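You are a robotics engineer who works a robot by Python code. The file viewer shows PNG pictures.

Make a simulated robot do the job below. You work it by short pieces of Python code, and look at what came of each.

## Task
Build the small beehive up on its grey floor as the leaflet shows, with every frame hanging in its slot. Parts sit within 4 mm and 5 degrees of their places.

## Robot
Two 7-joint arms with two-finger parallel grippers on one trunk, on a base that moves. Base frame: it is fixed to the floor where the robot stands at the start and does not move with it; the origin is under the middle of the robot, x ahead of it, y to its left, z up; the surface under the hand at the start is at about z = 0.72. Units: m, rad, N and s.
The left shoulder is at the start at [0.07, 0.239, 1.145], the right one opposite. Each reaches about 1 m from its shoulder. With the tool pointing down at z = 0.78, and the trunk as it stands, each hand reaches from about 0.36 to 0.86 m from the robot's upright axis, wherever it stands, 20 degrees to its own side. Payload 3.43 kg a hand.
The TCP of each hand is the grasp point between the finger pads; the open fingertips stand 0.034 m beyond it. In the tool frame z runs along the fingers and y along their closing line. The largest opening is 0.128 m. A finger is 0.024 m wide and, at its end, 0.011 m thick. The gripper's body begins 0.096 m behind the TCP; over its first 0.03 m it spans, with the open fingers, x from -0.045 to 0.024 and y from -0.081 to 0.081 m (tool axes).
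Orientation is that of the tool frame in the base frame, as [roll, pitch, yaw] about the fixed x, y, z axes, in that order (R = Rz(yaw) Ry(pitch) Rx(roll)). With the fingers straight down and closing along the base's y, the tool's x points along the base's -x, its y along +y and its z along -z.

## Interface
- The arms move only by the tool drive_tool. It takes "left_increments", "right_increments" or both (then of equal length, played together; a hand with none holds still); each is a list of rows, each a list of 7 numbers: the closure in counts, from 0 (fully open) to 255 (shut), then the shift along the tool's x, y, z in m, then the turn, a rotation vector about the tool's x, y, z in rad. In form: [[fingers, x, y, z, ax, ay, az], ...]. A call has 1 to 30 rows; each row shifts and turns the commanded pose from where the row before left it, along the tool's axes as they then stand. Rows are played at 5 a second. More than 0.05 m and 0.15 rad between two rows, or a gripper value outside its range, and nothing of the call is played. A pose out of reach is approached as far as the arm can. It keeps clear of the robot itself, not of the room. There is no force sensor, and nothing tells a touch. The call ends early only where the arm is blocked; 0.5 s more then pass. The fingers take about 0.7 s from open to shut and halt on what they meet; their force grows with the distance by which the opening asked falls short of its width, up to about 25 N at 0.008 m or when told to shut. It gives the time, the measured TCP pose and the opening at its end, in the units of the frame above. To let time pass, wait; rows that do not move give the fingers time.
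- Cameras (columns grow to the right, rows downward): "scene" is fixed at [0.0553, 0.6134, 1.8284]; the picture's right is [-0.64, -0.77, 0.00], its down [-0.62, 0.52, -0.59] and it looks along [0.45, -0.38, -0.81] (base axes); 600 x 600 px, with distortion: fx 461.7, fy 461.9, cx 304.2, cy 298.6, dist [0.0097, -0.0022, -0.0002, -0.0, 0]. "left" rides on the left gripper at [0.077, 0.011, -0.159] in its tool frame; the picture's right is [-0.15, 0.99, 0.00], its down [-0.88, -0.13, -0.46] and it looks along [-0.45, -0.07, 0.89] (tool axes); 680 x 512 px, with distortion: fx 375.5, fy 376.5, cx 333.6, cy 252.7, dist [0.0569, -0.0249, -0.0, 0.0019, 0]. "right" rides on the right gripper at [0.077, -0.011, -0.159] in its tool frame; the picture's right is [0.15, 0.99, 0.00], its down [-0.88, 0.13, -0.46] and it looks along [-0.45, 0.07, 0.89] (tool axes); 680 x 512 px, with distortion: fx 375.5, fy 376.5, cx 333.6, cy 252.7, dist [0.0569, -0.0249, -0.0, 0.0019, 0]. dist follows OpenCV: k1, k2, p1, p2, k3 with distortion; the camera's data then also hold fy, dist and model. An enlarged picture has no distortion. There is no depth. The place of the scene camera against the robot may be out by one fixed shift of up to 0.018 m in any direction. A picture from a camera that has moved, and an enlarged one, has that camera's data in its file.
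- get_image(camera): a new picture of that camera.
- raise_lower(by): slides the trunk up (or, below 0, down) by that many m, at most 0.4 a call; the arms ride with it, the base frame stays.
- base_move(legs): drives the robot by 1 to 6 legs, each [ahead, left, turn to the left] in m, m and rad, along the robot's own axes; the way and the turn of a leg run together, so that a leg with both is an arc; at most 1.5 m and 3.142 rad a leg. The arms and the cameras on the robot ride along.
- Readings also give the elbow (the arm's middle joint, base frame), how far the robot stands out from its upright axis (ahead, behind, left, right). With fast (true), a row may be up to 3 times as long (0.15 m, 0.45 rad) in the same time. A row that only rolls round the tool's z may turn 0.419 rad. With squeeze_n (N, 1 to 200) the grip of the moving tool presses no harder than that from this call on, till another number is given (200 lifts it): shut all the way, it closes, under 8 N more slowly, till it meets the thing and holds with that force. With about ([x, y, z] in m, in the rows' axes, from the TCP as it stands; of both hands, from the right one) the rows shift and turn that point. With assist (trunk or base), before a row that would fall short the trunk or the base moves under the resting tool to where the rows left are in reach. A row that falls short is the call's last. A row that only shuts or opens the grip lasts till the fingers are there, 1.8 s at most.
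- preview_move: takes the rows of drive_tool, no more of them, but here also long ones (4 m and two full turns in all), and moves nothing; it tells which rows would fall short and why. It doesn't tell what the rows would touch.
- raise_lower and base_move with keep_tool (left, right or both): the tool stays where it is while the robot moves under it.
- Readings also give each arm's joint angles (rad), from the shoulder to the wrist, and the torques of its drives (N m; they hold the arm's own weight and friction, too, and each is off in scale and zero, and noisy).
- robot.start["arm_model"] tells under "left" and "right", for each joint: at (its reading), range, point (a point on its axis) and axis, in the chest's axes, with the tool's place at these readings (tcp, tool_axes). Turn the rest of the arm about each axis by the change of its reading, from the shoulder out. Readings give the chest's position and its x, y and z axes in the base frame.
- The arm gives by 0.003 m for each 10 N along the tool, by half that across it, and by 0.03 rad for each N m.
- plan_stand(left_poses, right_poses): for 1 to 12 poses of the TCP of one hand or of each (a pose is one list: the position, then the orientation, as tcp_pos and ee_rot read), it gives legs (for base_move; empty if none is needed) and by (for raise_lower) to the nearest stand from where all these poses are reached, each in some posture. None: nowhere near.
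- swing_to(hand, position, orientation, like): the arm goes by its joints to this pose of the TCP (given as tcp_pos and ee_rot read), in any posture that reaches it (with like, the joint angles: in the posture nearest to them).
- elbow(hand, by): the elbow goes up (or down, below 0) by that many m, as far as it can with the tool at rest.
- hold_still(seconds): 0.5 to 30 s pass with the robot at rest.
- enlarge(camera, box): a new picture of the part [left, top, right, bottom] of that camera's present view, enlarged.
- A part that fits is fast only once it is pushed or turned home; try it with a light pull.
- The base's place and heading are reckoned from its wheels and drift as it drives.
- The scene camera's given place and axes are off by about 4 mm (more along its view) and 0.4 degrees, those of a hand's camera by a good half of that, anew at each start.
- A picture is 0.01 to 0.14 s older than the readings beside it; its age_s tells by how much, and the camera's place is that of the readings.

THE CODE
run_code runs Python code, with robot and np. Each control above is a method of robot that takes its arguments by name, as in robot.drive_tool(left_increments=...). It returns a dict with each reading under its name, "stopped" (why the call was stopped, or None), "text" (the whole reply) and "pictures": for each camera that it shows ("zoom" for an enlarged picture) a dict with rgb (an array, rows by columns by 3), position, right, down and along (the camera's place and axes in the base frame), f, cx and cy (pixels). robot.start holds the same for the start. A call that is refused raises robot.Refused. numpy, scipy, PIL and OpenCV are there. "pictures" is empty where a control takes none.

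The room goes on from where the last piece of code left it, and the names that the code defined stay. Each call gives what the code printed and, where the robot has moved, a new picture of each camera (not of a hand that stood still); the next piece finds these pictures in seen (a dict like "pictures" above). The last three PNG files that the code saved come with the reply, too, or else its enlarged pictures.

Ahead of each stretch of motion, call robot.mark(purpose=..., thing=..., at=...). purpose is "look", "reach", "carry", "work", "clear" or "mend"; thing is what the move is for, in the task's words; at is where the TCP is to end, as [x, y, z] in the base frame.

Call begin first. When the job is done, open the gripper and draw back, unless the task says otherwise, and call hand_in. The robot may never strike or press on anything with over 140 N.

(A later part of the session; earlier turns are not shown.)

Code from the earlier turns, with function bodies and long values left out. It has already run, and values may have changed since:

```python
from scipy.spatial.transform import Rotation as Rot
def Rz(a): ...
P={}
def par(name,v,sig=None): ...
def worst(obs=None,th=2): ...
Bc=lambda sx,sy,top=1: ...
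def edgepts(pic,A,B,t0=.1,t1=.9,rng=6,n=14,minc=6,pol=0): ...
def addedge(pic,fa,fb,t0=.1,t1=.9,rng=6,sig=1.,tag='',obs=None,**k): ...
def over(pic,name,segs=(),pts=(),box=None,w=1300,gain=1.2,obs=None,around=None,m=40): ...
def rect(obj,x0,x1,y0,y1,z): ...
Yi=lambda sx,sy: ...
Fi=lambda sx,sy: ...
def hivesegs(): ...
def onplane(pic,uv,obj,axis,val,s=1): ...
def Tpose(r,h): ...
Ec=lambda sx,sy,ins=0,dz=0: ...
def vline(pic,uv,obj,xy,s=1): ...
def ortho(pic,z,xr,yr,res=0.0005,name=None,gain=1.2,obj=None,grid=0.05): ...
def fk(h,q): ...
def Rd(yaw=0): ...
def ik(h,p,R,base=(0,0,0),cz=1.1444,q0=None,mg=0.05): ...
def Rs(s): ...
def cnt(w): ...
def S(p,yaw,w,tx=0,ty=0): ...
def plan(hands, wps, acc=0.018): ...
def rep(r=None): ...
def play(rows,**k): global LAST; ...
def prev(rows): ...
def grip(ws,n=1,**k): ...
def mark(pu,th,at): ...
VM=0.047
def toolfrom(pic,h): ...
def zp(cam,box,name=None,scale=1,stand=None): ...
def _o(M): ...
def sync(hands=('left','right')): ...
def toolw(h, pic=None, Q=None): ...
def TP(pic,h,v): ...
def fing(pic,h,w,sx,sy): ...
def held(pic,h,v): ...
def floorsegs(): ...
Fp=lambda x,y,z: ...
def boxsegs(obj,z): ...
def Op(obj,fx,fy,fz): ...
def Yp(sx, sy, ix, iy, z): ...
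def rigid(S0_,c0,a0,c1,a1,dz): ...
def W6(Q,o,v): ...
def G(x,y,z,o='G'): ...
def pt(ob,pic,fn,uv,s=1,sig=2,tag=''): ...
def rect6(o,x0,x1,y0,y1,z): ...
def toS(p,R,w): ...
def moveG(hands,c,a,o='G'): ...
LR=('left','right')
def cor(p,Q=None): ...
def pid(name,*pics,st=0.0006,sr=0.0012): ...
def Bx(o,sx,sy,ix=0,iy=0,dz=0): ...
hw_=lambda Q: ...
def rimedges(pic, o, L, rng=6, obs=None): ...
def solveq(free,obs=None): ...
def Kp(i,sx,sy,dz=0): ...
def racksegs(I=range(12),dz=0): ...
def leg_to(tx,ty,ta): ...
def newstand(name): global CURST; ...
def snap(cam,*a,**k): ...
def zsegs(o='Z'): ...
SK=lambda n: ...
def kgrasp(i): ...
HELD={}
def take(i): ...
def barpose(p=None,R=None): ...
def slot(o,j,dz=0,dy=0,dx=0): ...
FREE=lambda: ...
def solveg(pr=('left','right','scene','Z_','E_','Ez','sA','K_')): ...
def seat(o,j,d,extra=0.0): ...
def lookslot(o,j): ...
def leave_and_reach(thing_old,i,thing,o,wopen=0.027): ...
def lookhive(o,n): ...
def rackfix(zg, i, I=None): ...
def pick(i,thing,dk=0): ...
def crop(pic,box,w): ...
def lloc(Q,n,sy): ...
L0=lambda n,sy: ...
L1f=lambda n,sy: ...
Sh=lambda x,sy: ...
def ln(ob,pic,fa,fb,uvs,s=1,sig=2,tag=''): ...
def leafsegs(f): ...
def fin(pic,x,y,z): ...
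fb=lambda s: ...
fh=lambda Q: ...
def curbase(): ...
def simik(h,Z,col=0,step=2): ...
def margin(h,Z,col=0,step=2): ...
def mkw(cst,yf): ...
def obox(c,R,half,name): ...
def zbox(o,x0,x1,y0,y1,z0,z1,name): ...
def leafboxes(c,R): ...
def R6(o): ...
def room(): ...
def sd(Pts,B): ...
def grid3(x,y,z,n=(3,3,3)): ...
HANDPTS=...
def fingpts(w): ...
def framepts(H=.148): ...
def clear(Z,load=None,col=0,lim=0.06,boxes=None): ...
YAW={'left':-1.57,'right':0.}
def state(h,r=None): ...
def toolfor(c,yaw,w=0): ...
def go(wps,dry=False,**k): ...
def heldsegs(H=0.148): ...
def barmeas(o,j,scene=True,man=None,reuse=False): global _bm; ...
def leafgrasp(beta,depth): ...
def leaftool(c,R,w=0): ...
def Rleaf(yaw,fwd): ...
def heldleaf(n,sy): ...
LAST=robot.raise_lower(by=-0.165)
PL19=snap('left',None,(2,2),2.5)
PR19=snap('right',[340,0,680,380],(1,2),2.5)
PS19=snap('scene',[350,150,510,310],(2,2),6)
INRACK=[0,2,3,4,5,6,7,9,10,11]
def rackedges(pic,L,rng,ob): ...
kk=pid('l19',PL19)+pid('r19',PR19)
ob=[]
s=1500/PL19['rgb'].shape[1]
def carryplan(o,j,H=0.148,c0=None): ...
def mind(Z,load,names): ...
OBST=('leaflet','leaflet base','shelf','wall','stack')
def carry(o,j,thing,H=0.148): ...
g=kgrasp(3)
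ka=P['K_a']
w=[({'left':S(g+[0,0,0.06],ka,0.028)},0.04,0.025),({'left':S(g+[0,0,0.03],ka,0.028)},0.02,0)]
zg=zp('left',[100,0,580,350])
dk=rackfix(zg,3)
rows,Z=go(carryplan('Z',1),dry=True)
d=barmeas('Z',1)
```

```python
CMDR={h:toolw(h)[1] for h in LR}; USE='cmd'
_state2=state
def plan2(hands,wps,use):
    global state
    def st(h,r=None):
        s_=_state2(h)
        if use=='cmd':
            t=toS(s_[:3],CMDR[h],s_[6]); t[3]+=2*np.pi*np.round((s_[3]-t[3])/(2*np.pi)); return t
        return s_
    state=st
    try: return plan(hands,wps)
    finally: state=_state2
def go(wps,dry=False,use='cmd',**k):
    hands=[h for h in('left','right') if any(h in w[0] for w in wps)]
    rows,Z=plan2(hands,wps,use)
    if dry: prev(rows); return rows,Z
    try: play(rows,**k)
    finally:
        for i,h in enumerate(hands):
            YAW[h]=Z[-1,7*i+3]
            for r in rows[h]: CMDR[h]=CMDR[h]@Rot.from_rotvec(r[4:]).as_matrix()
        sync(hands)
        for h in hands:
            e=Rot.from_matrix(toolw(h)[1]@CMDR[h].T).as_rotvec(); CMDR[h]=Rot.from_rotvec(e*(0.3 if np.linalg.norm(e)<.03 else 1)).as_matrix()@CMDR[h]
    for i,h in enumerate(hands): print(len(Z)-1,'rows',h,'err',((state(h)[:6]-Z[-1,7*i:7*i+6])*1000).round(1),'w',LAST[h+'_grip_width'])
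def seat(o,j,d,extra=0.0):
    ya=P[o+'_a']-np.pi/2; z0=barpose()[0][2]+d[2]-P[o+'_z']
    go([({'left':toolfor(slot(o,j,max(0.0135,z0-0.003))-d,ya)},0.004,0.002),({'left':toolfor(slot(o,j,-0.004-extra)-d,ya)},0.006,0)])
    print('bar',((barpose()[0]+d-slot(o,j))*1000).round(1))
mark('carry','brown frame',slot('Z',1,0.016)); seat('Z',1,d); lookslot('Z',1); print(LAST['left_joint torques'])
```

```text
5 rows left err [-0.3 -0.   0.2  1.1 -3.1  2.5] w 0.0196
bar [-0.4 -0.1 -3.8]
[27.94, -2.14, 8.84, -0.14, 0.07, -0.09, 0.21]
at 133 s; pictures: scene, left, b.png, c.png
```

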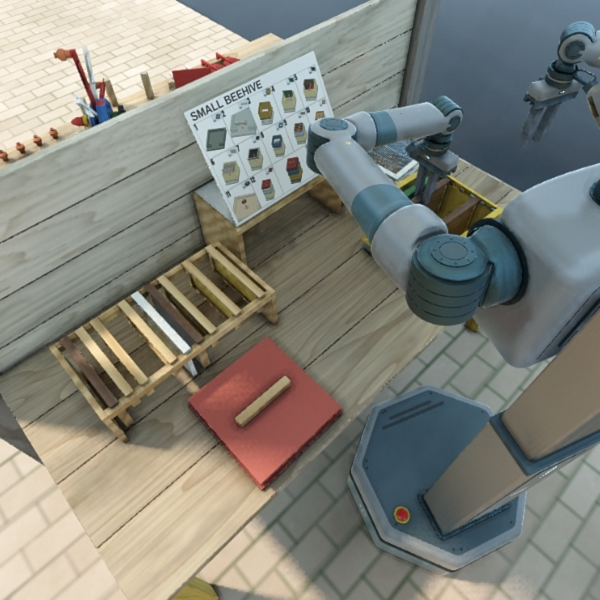

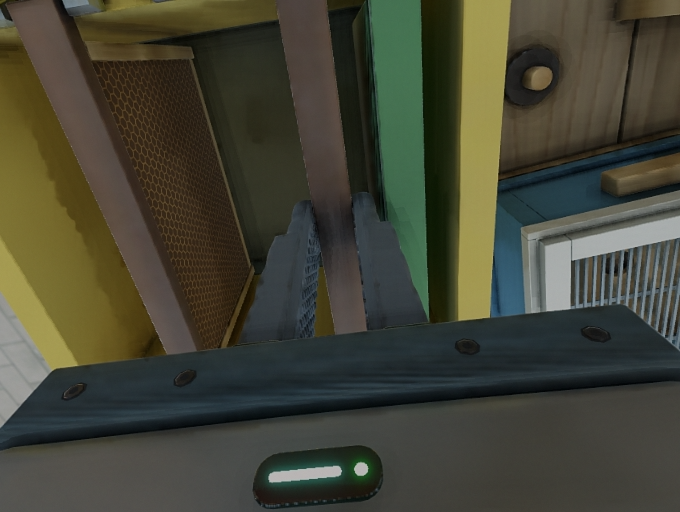

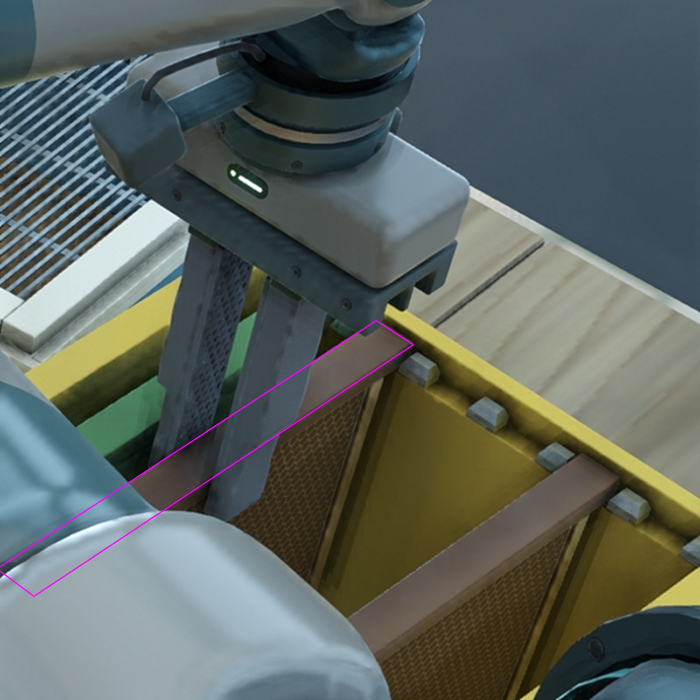

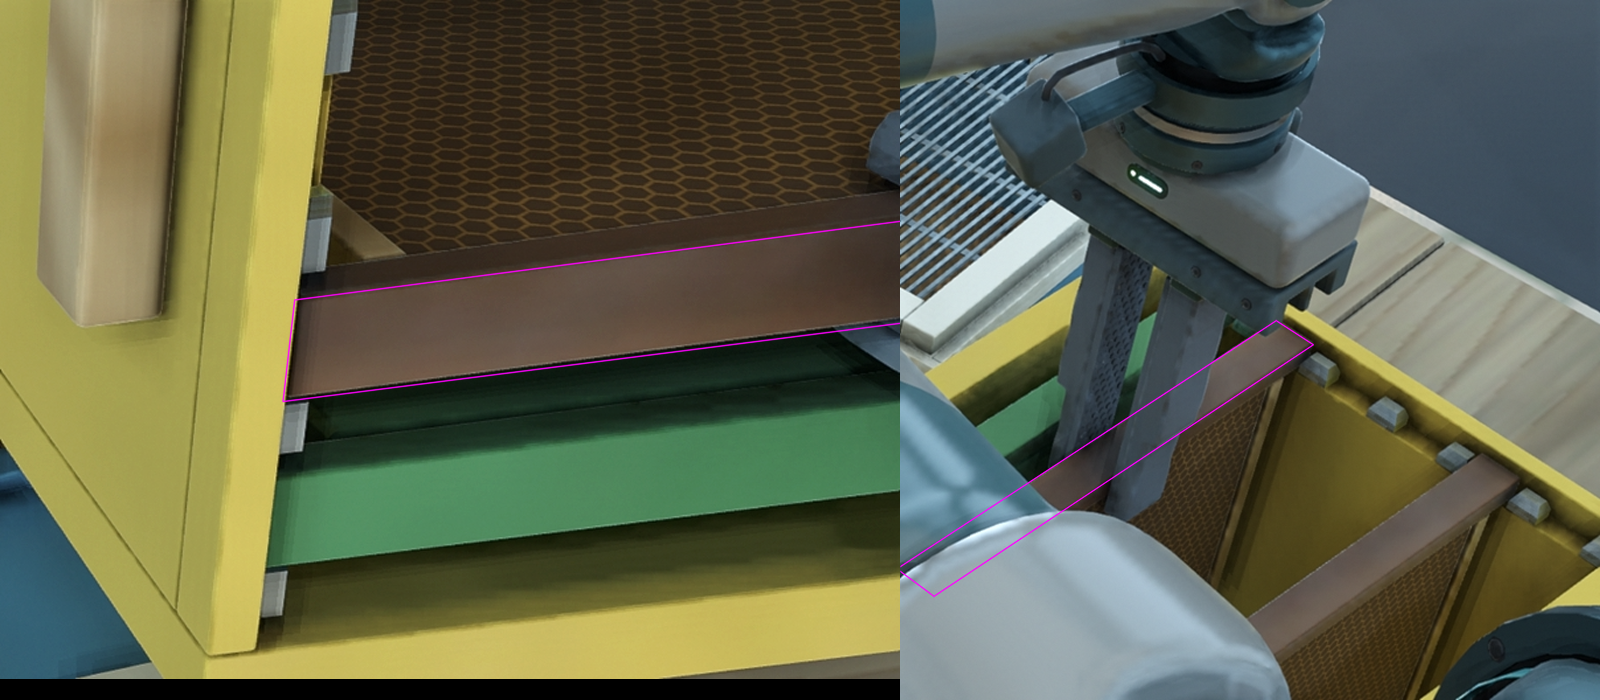

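```python
import os
def leave_and_reach(thing_old,i,thing,o,wopen=0.0265):
    s0=state('left'); g=kgrasp(i); ka=P['K_a']; zt_=P[o+'_z']+0.085
    w=[({'left':S([s0[0],s0[1],zt_],s0[3],wopen)},0.03,0.035),({'left':S([g[0]-0.05,g[1]-0.05,max(0.99,zt_-0.09)],ka-0.05,0.028)},VM,0.07),({'left':S(g+[0,0,0.032],ka,0.028)},0.04,0)]
    rows,Z=plan(['left'],w); m=mind(Z,None,OBST); print('clearance',round(m,3)); assert m>0.03
    mark('clear',thing_old,s0[:3]+[0,0,0.06]); grip({'left':wopen})
    mark('reach',thing,g); go(w)
    zg=zp('left',[100,0,580,350]); dk=rackfix(zg,i); assert abs(dk)<0.003; return dk
def fetch(old,i,thing,o,j,H=0.148,oold=None):
    dk=leave_and_reach(old,i,thing,oold or o); pick(i,thing,dk); INRACK.remove(i)
    assert 0.018<LAST['left_grip_width']<0.022
    carry(o,j,thing,H); return barmeas(o,j)
d=fetch('brown frame',5,'brown frame','Z',2)
```

```text
clearance 0.126
{'left': 0.0264}
21 rows left err [ 2.3 -0.1 -1.7  0.1 -4.2  3.8] w 0.0273
bar side offset -0.9
3 rows left err [-0.4  0.7  0.5  0.5 -3.1  4.9] w 0.0273
{'left': 0.0195}
in hand [-0.3511  0.4118 20.679 ] pitch 0.004645501701220934
least clearance to leaflet, shelf, wall 0.11
32 rows left err [-2.2 -1.2 -1.8  0.4  1.3 -0.9] w 0.0195
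bar [-2.1 -1.2 17.2]
seen-minus-model [ 0.5 -1.1 -0.1] right end off slot [-1.6 -2.2 17. ] centre [-1.7 -2.2 17.2]
at 149 s; pictures: scene, left, b.png
```

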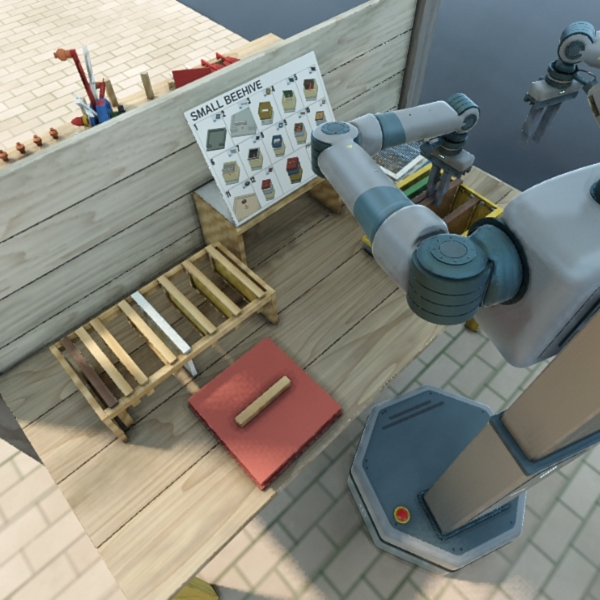

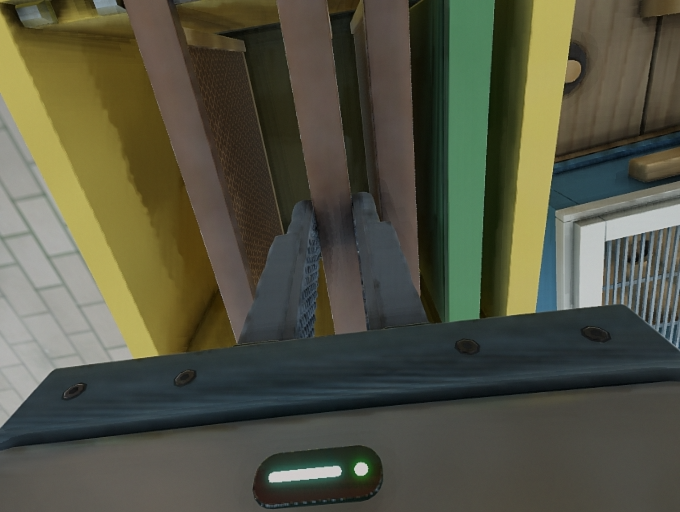

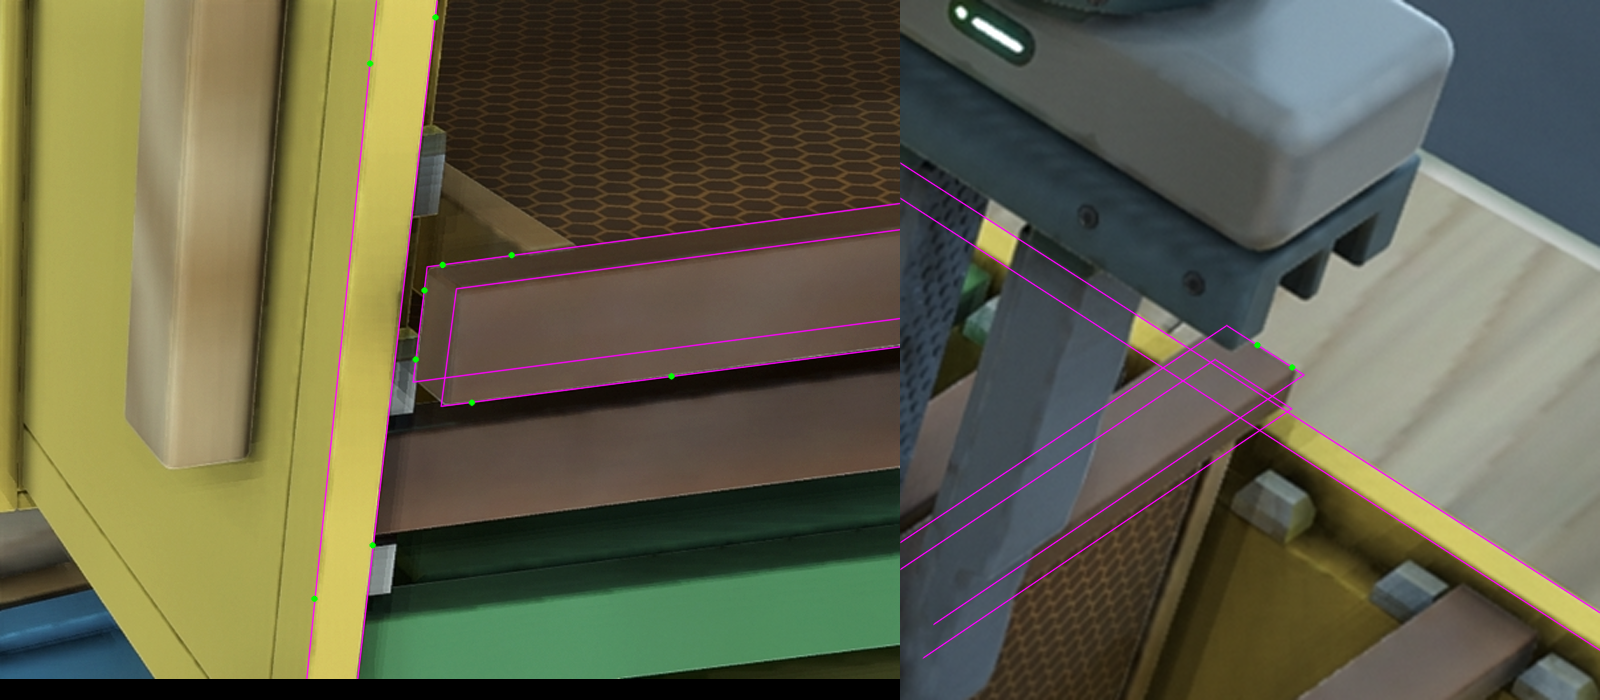

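```python
print(d, INRACK)
mark('carry','brown frame',slot('Z',2,0.016)); seat('Z',2,d); lookslot('Z',2)
```

```text
[ 0.0005 -0.0011 -0.0001] [0, 2, 4, 6, 7, 9, 10, 11]
5 rows left err [ 0.2 -0.5  0.4  1.3  1.3 -1.4] w 0.0195
bar [ 0.2 -0.5 -3.6]
at 150 s; pictures: scene, left, b.png, c.png
```

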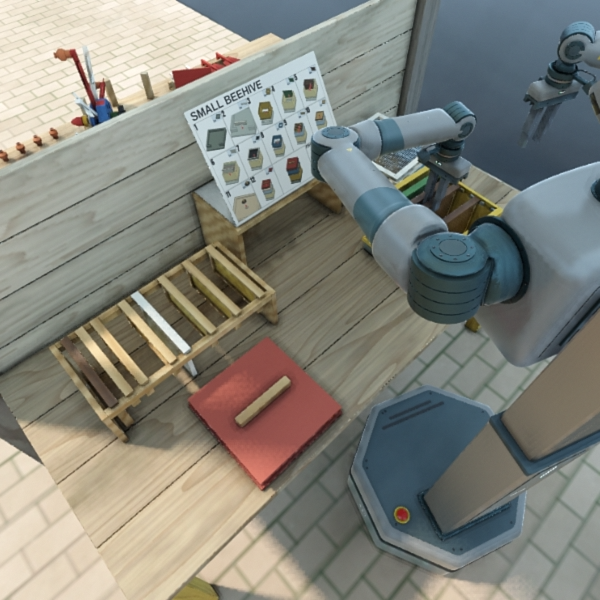

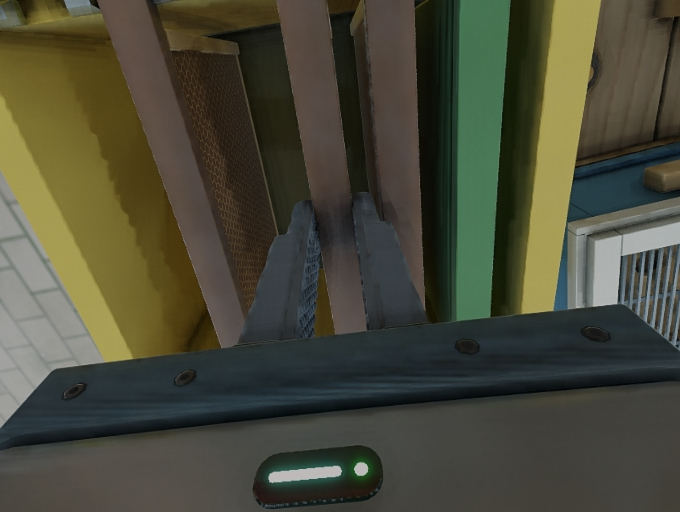

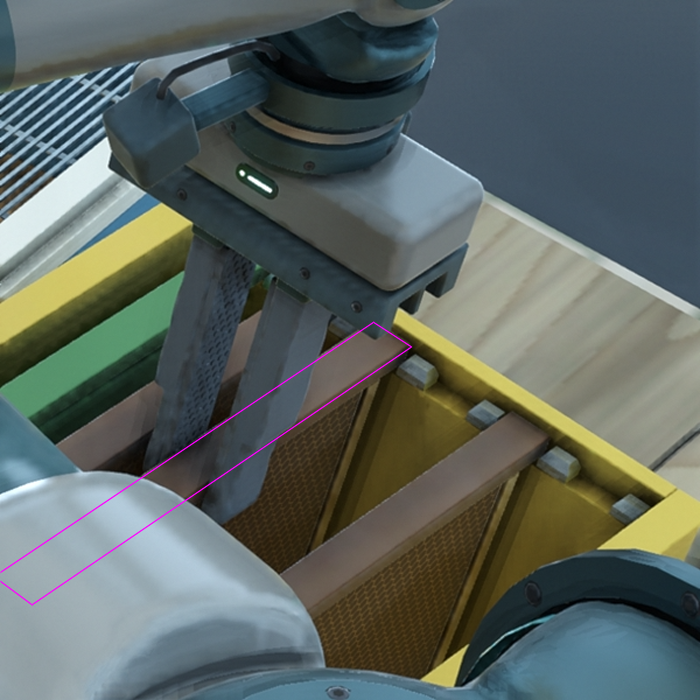

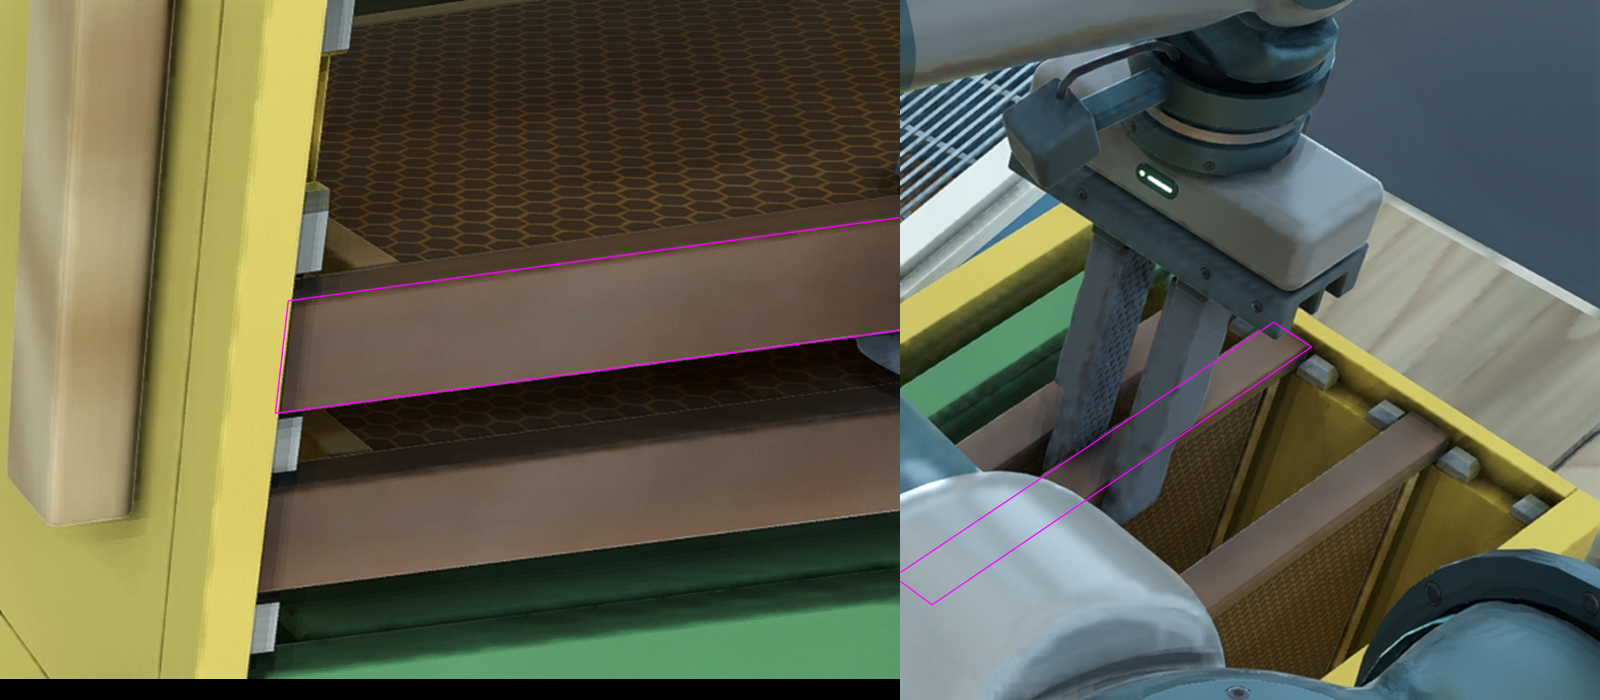

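```python
import inspect
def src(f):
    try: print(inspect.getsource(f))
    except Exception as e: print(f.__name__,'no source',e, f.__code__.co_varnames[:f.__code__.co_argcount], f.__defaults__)
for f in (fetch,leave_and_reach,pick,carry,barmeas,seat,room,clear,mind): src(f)
```

```text
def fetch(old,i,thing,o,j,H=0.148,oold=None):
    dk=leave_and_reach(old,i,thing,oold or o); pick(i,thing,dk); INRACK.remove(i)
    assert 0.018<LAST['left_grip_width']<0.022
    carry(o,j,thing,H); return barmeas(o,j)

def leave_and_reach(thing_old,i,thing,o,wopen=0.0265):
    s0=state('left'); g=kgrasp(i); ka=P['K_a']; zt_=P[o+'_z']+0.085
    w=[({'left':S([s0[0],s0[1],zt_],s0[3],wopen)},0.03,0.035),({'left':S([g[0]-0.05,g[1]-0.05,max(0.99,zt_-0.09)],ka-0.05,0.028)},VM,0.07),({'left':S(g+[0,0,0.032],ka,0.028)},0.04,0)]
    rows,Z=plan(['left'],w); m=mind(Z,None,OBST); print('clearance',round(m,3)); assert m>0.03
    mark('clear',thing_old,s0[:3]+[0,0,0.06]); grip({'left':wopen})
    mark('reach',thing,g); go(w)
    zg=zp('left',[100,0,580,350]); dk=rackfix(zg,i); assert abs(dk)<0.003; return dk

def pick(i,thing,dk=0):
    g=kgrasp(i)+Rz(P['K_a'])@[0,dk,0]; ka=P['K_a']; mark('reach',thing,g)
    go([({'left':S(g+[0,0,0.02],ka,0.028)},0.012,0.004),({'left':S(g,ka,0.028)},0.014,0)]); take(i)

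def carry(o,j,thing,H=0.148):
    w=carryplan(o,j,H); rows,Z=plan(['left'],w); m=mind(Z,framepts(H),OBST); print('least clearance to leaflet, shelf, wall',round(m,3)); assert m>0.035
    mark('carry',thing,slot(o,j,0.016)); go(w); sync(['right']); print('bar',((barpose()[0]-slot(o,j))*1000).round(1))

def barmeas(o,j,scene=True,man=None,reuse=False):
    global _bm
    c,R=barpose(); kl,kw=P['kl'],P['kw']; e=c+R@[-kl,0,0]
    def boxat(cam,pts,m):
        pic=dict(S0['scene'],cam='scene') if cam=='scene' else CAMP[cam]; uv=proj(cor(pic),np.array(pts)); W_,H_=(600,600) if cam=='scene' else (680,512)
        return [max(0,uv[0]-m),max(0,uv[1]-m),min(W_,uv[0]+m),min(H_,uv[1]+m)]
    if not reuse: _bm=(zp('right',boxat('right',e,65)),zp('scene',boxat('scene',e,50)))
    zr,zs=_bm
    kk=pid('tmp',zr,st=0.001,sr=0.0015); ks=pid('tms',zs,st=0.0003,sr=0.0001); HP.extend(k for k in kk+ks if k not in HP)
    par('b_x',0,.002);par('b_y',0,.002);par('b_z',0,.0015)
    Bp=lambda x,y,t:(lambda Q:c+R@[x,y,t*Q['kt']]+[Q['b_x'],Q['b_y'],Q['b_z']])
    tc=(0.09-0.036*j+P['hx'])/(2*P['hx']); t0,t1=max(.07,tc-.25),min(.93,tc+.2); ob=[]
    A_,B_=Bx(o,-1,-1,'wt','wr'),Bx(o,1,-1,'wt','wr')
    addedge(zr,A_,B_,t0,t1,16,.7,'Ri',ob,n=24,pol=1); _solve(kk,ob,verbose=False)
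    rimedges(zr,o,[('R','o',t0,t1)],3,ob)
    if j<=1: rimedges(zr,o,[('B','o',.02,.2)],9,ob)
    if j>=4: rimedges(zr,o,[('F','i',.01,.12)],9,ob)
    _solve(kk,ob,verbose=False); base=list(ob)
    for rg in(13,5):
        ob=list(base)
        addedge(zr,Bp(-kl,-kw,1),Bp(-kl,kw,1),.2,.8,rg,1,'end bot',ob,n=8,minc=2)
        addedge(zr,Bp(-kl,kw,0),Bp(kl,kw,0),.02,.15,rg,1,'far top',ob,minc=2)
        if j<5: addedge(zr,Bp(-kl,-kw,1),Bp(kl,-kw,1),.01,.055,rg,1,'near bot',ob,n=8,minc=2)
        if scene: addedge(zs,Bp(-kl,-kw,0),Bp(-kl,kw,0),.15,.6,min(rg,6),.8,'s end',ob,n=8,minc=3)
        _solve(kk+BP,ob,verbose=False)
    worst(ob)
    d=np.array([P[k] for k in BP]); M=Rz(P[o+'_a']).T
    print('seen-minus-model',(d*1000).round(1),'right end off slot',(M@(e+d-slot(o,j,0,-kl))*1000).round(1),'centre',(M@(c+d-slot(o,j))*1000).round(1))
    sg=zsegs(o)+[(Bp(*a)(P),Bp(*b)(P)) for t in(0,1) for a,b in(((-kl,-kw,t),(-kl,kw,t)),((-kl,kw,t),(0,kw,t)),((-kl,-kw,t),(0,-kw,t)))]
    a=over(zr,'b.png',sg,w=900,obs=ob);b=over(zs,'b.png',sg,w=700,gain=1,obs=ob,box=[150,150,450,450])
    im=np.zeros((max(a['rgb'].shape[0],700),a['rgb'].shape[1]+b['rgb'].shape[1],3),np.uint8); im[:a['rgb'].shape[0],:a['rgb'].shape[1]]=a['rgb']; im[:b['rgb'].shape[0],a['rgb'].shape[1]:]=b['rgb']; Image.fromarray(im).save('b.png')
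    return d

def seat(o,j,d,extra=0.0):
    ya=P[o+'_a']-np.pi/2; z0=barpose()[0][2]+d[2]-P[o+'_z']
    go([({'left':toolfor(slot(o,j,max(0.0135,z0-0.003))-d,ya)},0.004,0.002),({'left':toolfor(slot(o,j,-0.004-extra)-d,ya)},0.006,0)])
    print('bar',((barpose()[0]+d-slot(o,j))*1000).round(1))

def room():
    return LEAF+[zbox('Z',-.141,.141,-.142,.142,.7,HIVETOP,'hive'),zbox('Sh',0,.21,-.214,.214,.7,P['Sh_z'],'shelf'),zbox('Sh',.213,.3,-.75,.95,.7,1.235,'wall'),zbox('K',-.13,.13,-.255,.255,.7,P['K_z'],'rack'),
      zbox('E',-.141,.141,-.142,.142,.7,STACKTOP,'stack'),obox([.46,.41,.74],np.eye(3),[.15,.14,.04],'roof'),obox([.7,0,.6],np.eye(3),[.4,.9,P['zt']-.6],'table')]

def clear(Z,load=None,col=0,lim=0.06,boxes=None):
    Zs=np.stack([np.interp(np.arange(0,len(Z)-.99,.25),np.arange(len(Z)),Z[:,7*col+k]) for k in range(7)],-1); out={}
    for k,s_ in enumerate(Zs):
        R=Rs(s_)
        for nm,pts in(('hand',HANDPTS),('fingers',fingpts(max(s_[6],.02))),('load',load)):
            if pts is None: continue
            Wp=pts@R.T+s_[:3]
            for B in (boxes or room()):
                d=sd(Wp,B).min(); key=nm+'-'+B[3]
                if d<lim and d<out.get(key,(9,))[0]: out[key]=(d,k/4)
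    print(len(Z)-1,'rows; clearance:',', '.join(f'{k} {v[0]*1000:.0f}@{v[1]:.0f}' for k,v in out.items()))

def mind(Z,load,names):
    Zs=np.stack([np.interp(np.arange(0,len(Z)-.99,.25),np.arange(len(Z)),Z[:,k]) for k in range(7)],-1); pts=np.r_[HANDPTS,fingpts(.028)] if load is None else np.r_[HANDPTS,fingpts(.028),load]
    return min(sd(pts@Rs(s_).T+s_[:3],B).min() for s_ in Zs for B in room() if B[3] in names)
at 150 s; pictures: none, as the robot has not moved
```

```python
d=fetch('brown frame',11,'brown frame','Z',3)
```

```text
clearance 0.159
{'left': 0.0265}
26 rows left err [ 2.   3.1 -0.5 -5.   1.4  1.6] w 0.0275
bar side offset 0.5
3 rows left err [ 2.3  0.1  7.1 -6.3 13.5 -0.6] w 0.0275
{'left': 0.0196}
in hand [-0.0064 -3.674  29.1143] pitch -0.0016980776849779037
least clearance to leaflet, shelf, wall 0.117
37 rows left err [-1.4 -4.1 -3.   0.1 -2.2 -1.4] w 0.0196
bar [-1.4 -4.2 16. ]
seen-minus-model [ 1.1 -1.1  1.5] right end off slot [-0.3 -5.3 17.8] centre [-0.3 -5.3 17.6]
at 167 s; pictures: scene, left, b.png
```

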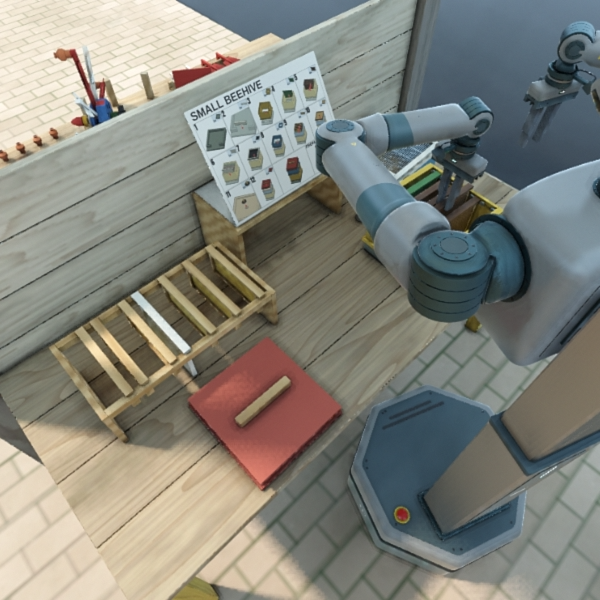

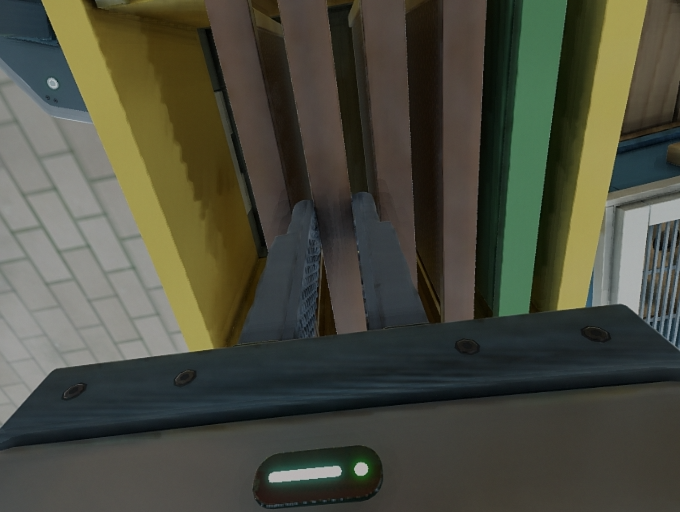

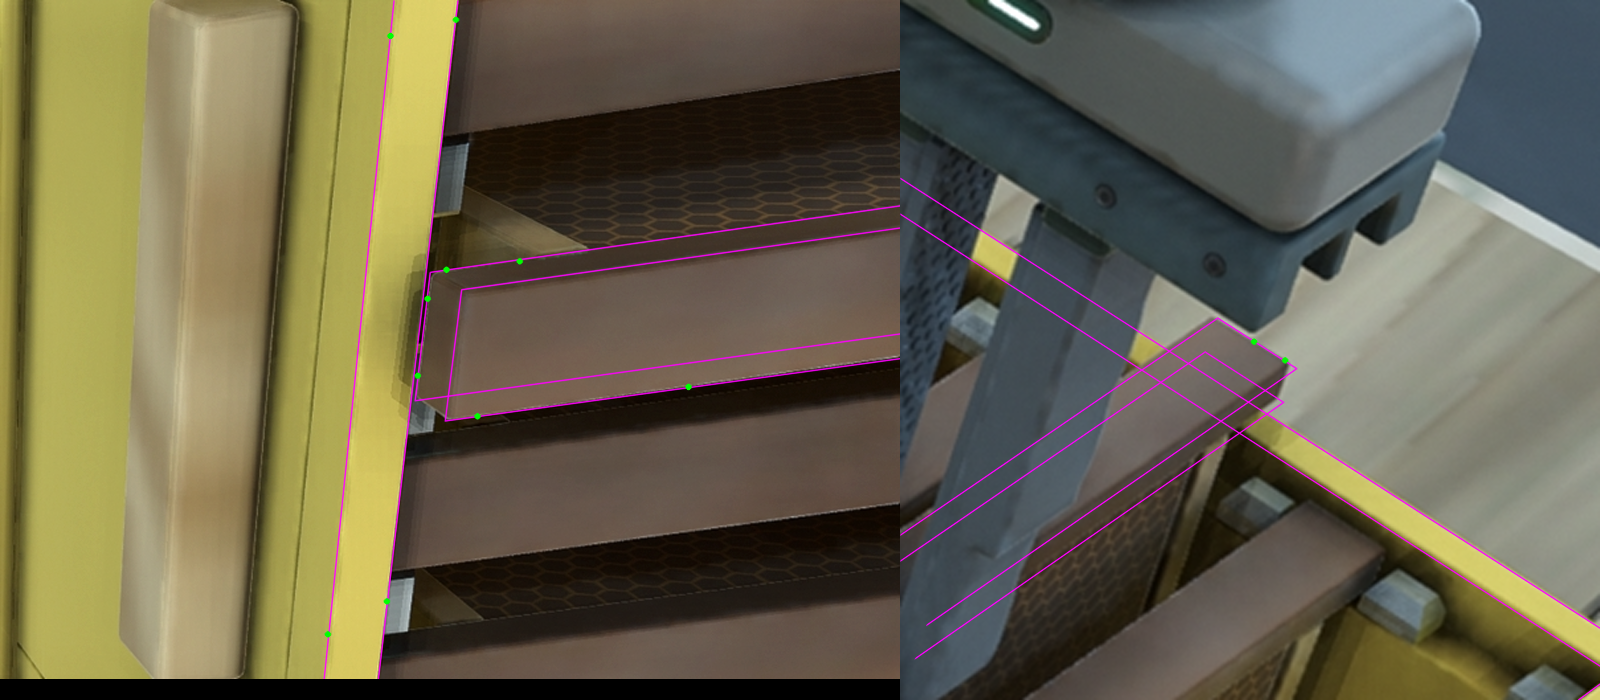

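```python
mark('carry','brown frame',slot('Z',3,0.016)); seat('Z',3,d); lookslot('Z',3)
```

```text
5 rows left err [ 0.4  0.8 -0.5 -2.5 -1.3  0. ] w 0.0196
bar [ 0.4  0.8 -4.5]
at 168 s; pictures: scene, left, b.png, c.png
```

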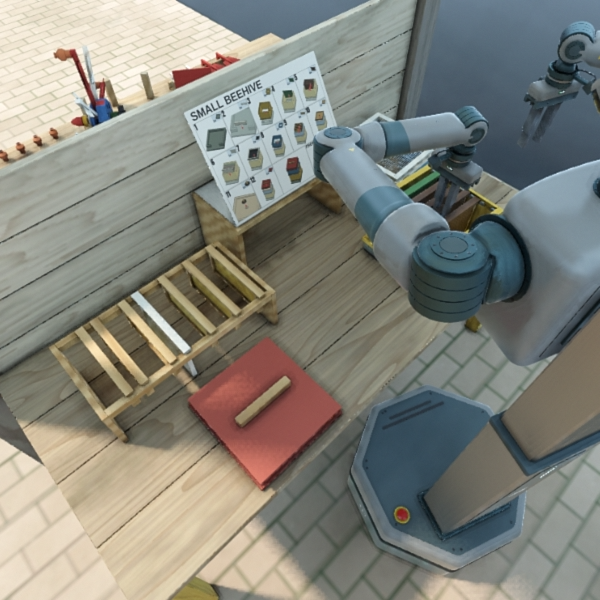

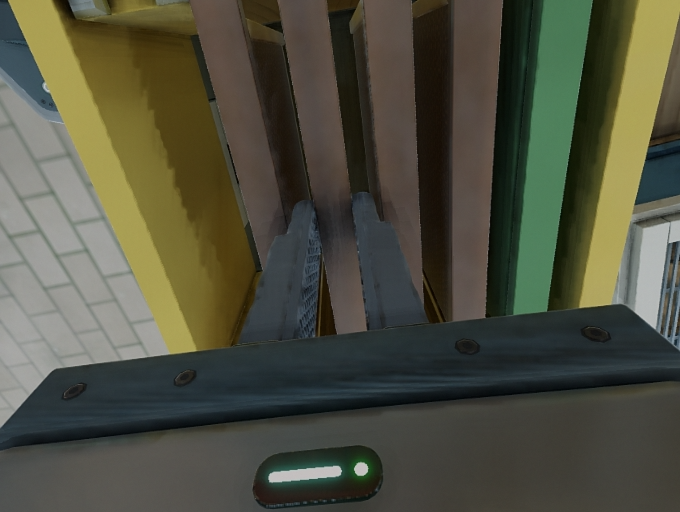

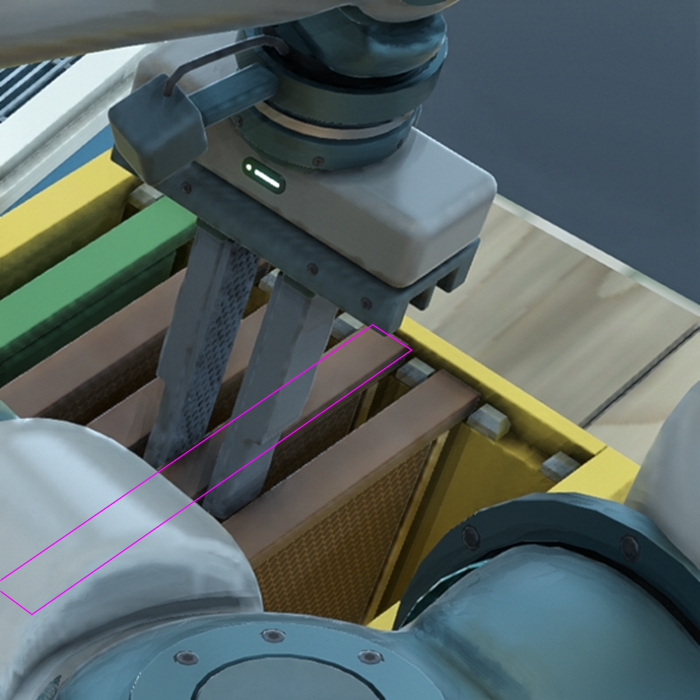

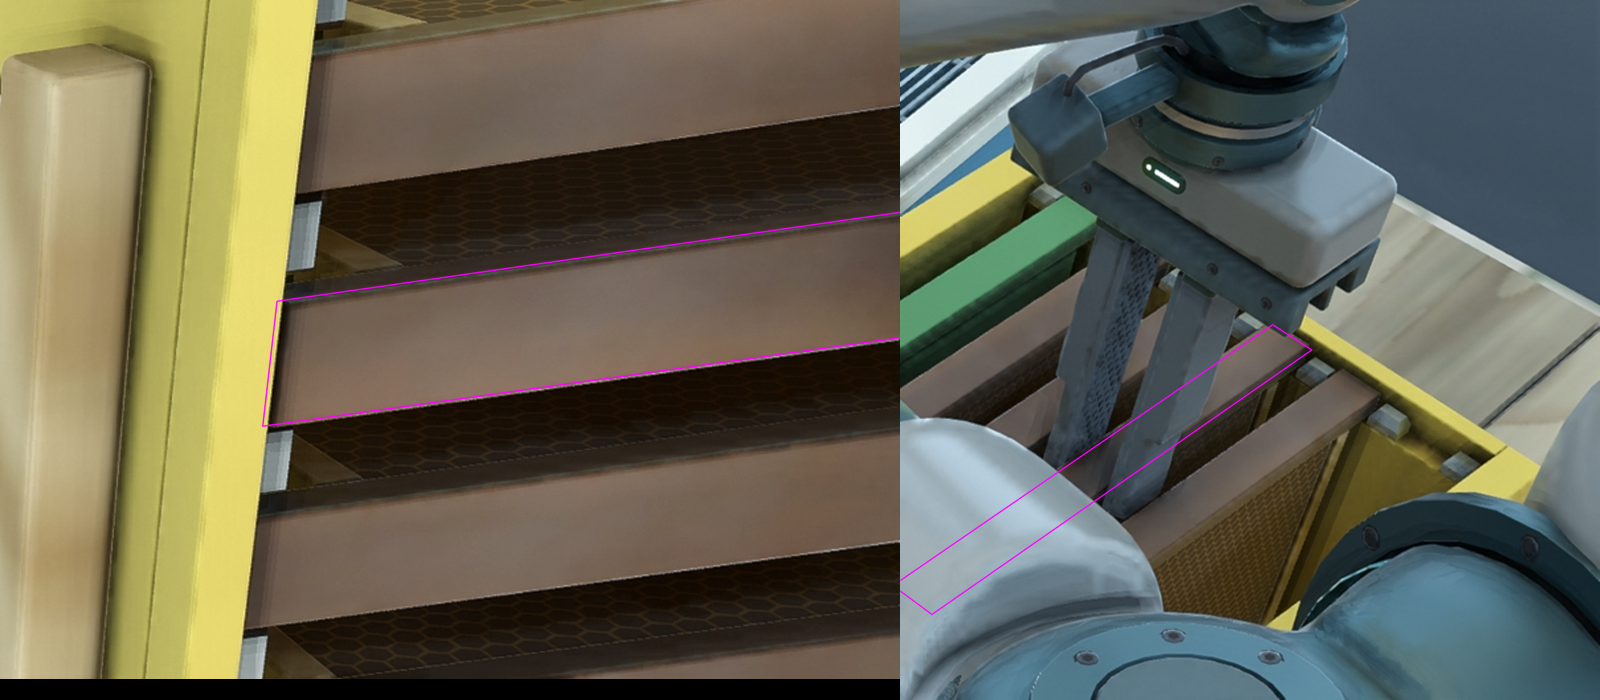

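```python
z=zp('scene',[100,270,240,410]); 
c=Kp(6,0,0)(P); M=Rz(P['K_a']); kl,kw=P['kl'],P['kw']
def boxsegs(c,M,hx,hy,z0,z1):
    C=[c+M@[a*hx,b*hy,zz] for zz in(z0,z1) for a,b in((-1,-1),(1,-1),(1,1),(-1,1))]
    return [(C[i],C[(i+1)%4]) for i in range(4)]+[(C[4+i],C[4+(i+1)%4]) for i in range(4)]+[(C[i],C[i+4]) for i in range(4)]
over(z,'a.png',boxsegs(c,M,kl,kw,0,-0.009)+boxsegs(c,M,0.102,0.008,-0.009,-0.148),w=900,gain=1)
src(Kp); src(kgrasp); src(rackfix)
```

```text
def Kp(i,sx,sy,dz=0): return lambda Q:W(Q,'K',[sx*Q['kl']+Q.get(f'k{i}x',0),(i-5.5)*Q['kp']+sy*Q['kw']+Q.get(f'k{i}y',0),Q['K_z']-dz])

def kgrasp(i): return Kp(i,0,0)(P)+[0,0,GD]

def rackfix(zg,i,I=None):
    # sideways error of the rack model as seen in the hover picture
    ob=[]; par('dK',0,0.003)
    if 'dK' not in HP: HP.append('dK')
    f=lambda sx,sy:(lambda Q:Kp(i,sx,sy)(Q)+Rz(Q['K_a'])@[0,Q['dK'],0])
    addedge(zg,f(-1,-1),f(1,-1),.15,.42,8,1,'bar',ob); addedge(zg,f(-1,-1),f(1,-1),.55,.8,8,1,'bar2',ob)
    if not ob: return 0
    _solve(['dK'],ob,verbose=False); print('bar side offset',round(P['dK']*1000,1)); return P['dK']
at 168 s; pictures: a.png
```

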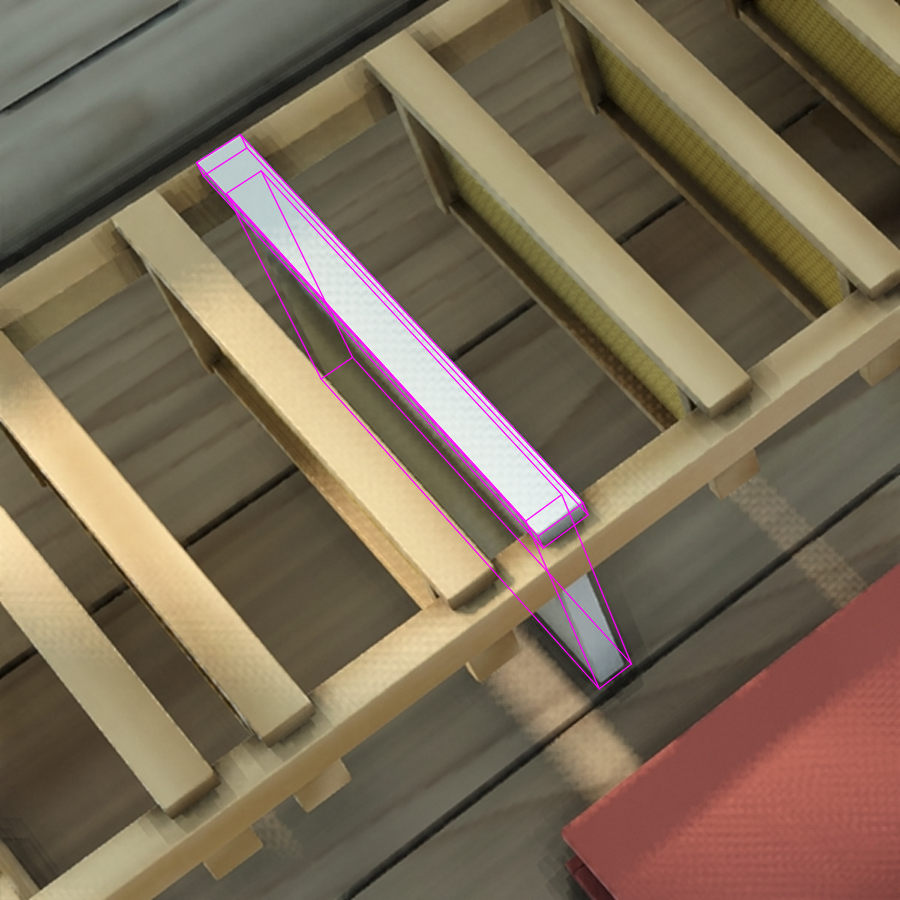

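```python
d=fetch('brown frame',6,'white frame','Z',5)
```

```text
clearance 0.153
{'left': 0.0266}
22 rows left err [ 1.2 -1.2 -1.5 -3.9 -2.1 -0.5] w 0.0279
bar side offset -1.3
3 rows left err [-1.9  1.8 -2.1 -1.4 -3.2  1.2] w 0.0279
{'left': 0.0198}
in hand [-1.4185 -0.2565 17.7281] pitch 0.0015357507939794057
least clearance to leaflet, shelf, wall 0.119
34 rows left err [ 1.5 -2.6  0.6 -0.6  0.7 -1.9] w 0.0198
bar [ 1.6 -2.5 19.6]
seen-minus-model [ 2.  -0.3  0.6] right end off slot [ 3.5 -2.8 20.1] centre [ 3.6 -2.8 20.2]
at 185 s; pictures: scene, left, b.png
```

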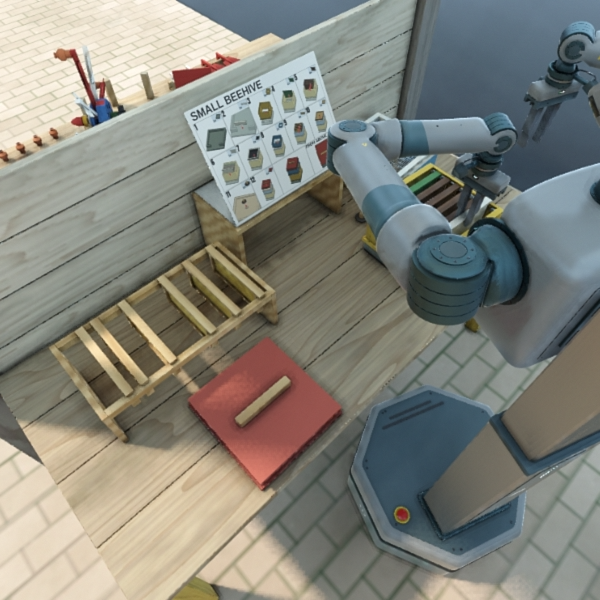

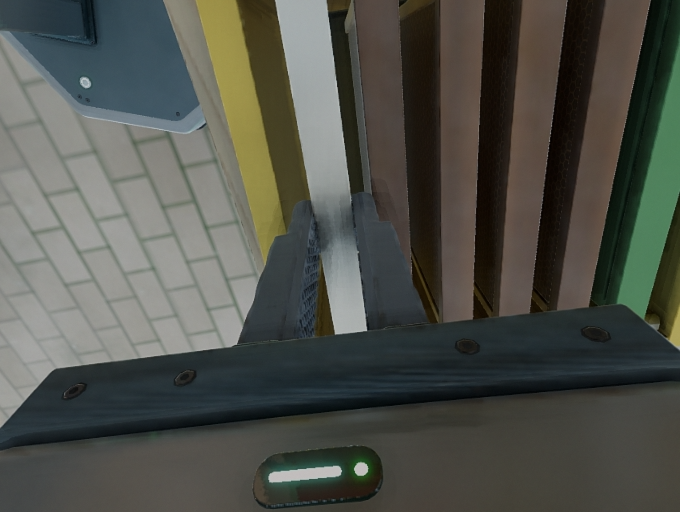

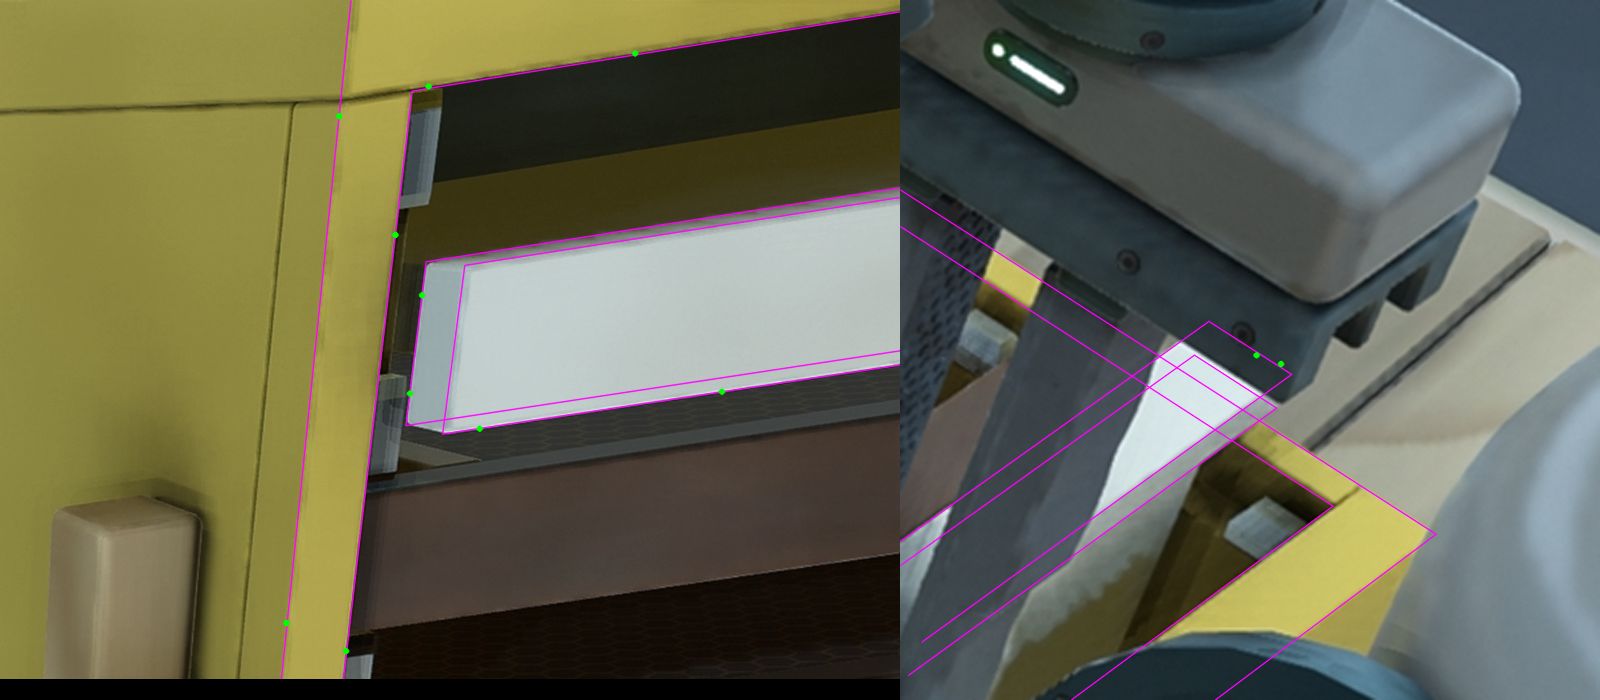

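```python
d1=d.copy(); d=barmeas('Z',5,scene=False,reuse=True); print(d1,d, HELD)
```

```text
seen-minus-model [ 2.1 -0.1  0.2] right end off slot [ 3.6 -2.6 19.7] centre [ 3.6 -2.6 19.8]
[ 0.002  -0.0003  0.0006] [ 0.0021 -0.0001  0.0002] {'c': array([-0.0014,  0.    ,  0.0177]), 'pitch': np.float64(0.0015357507939794057)}
at 185 s; pictures: b.png
```

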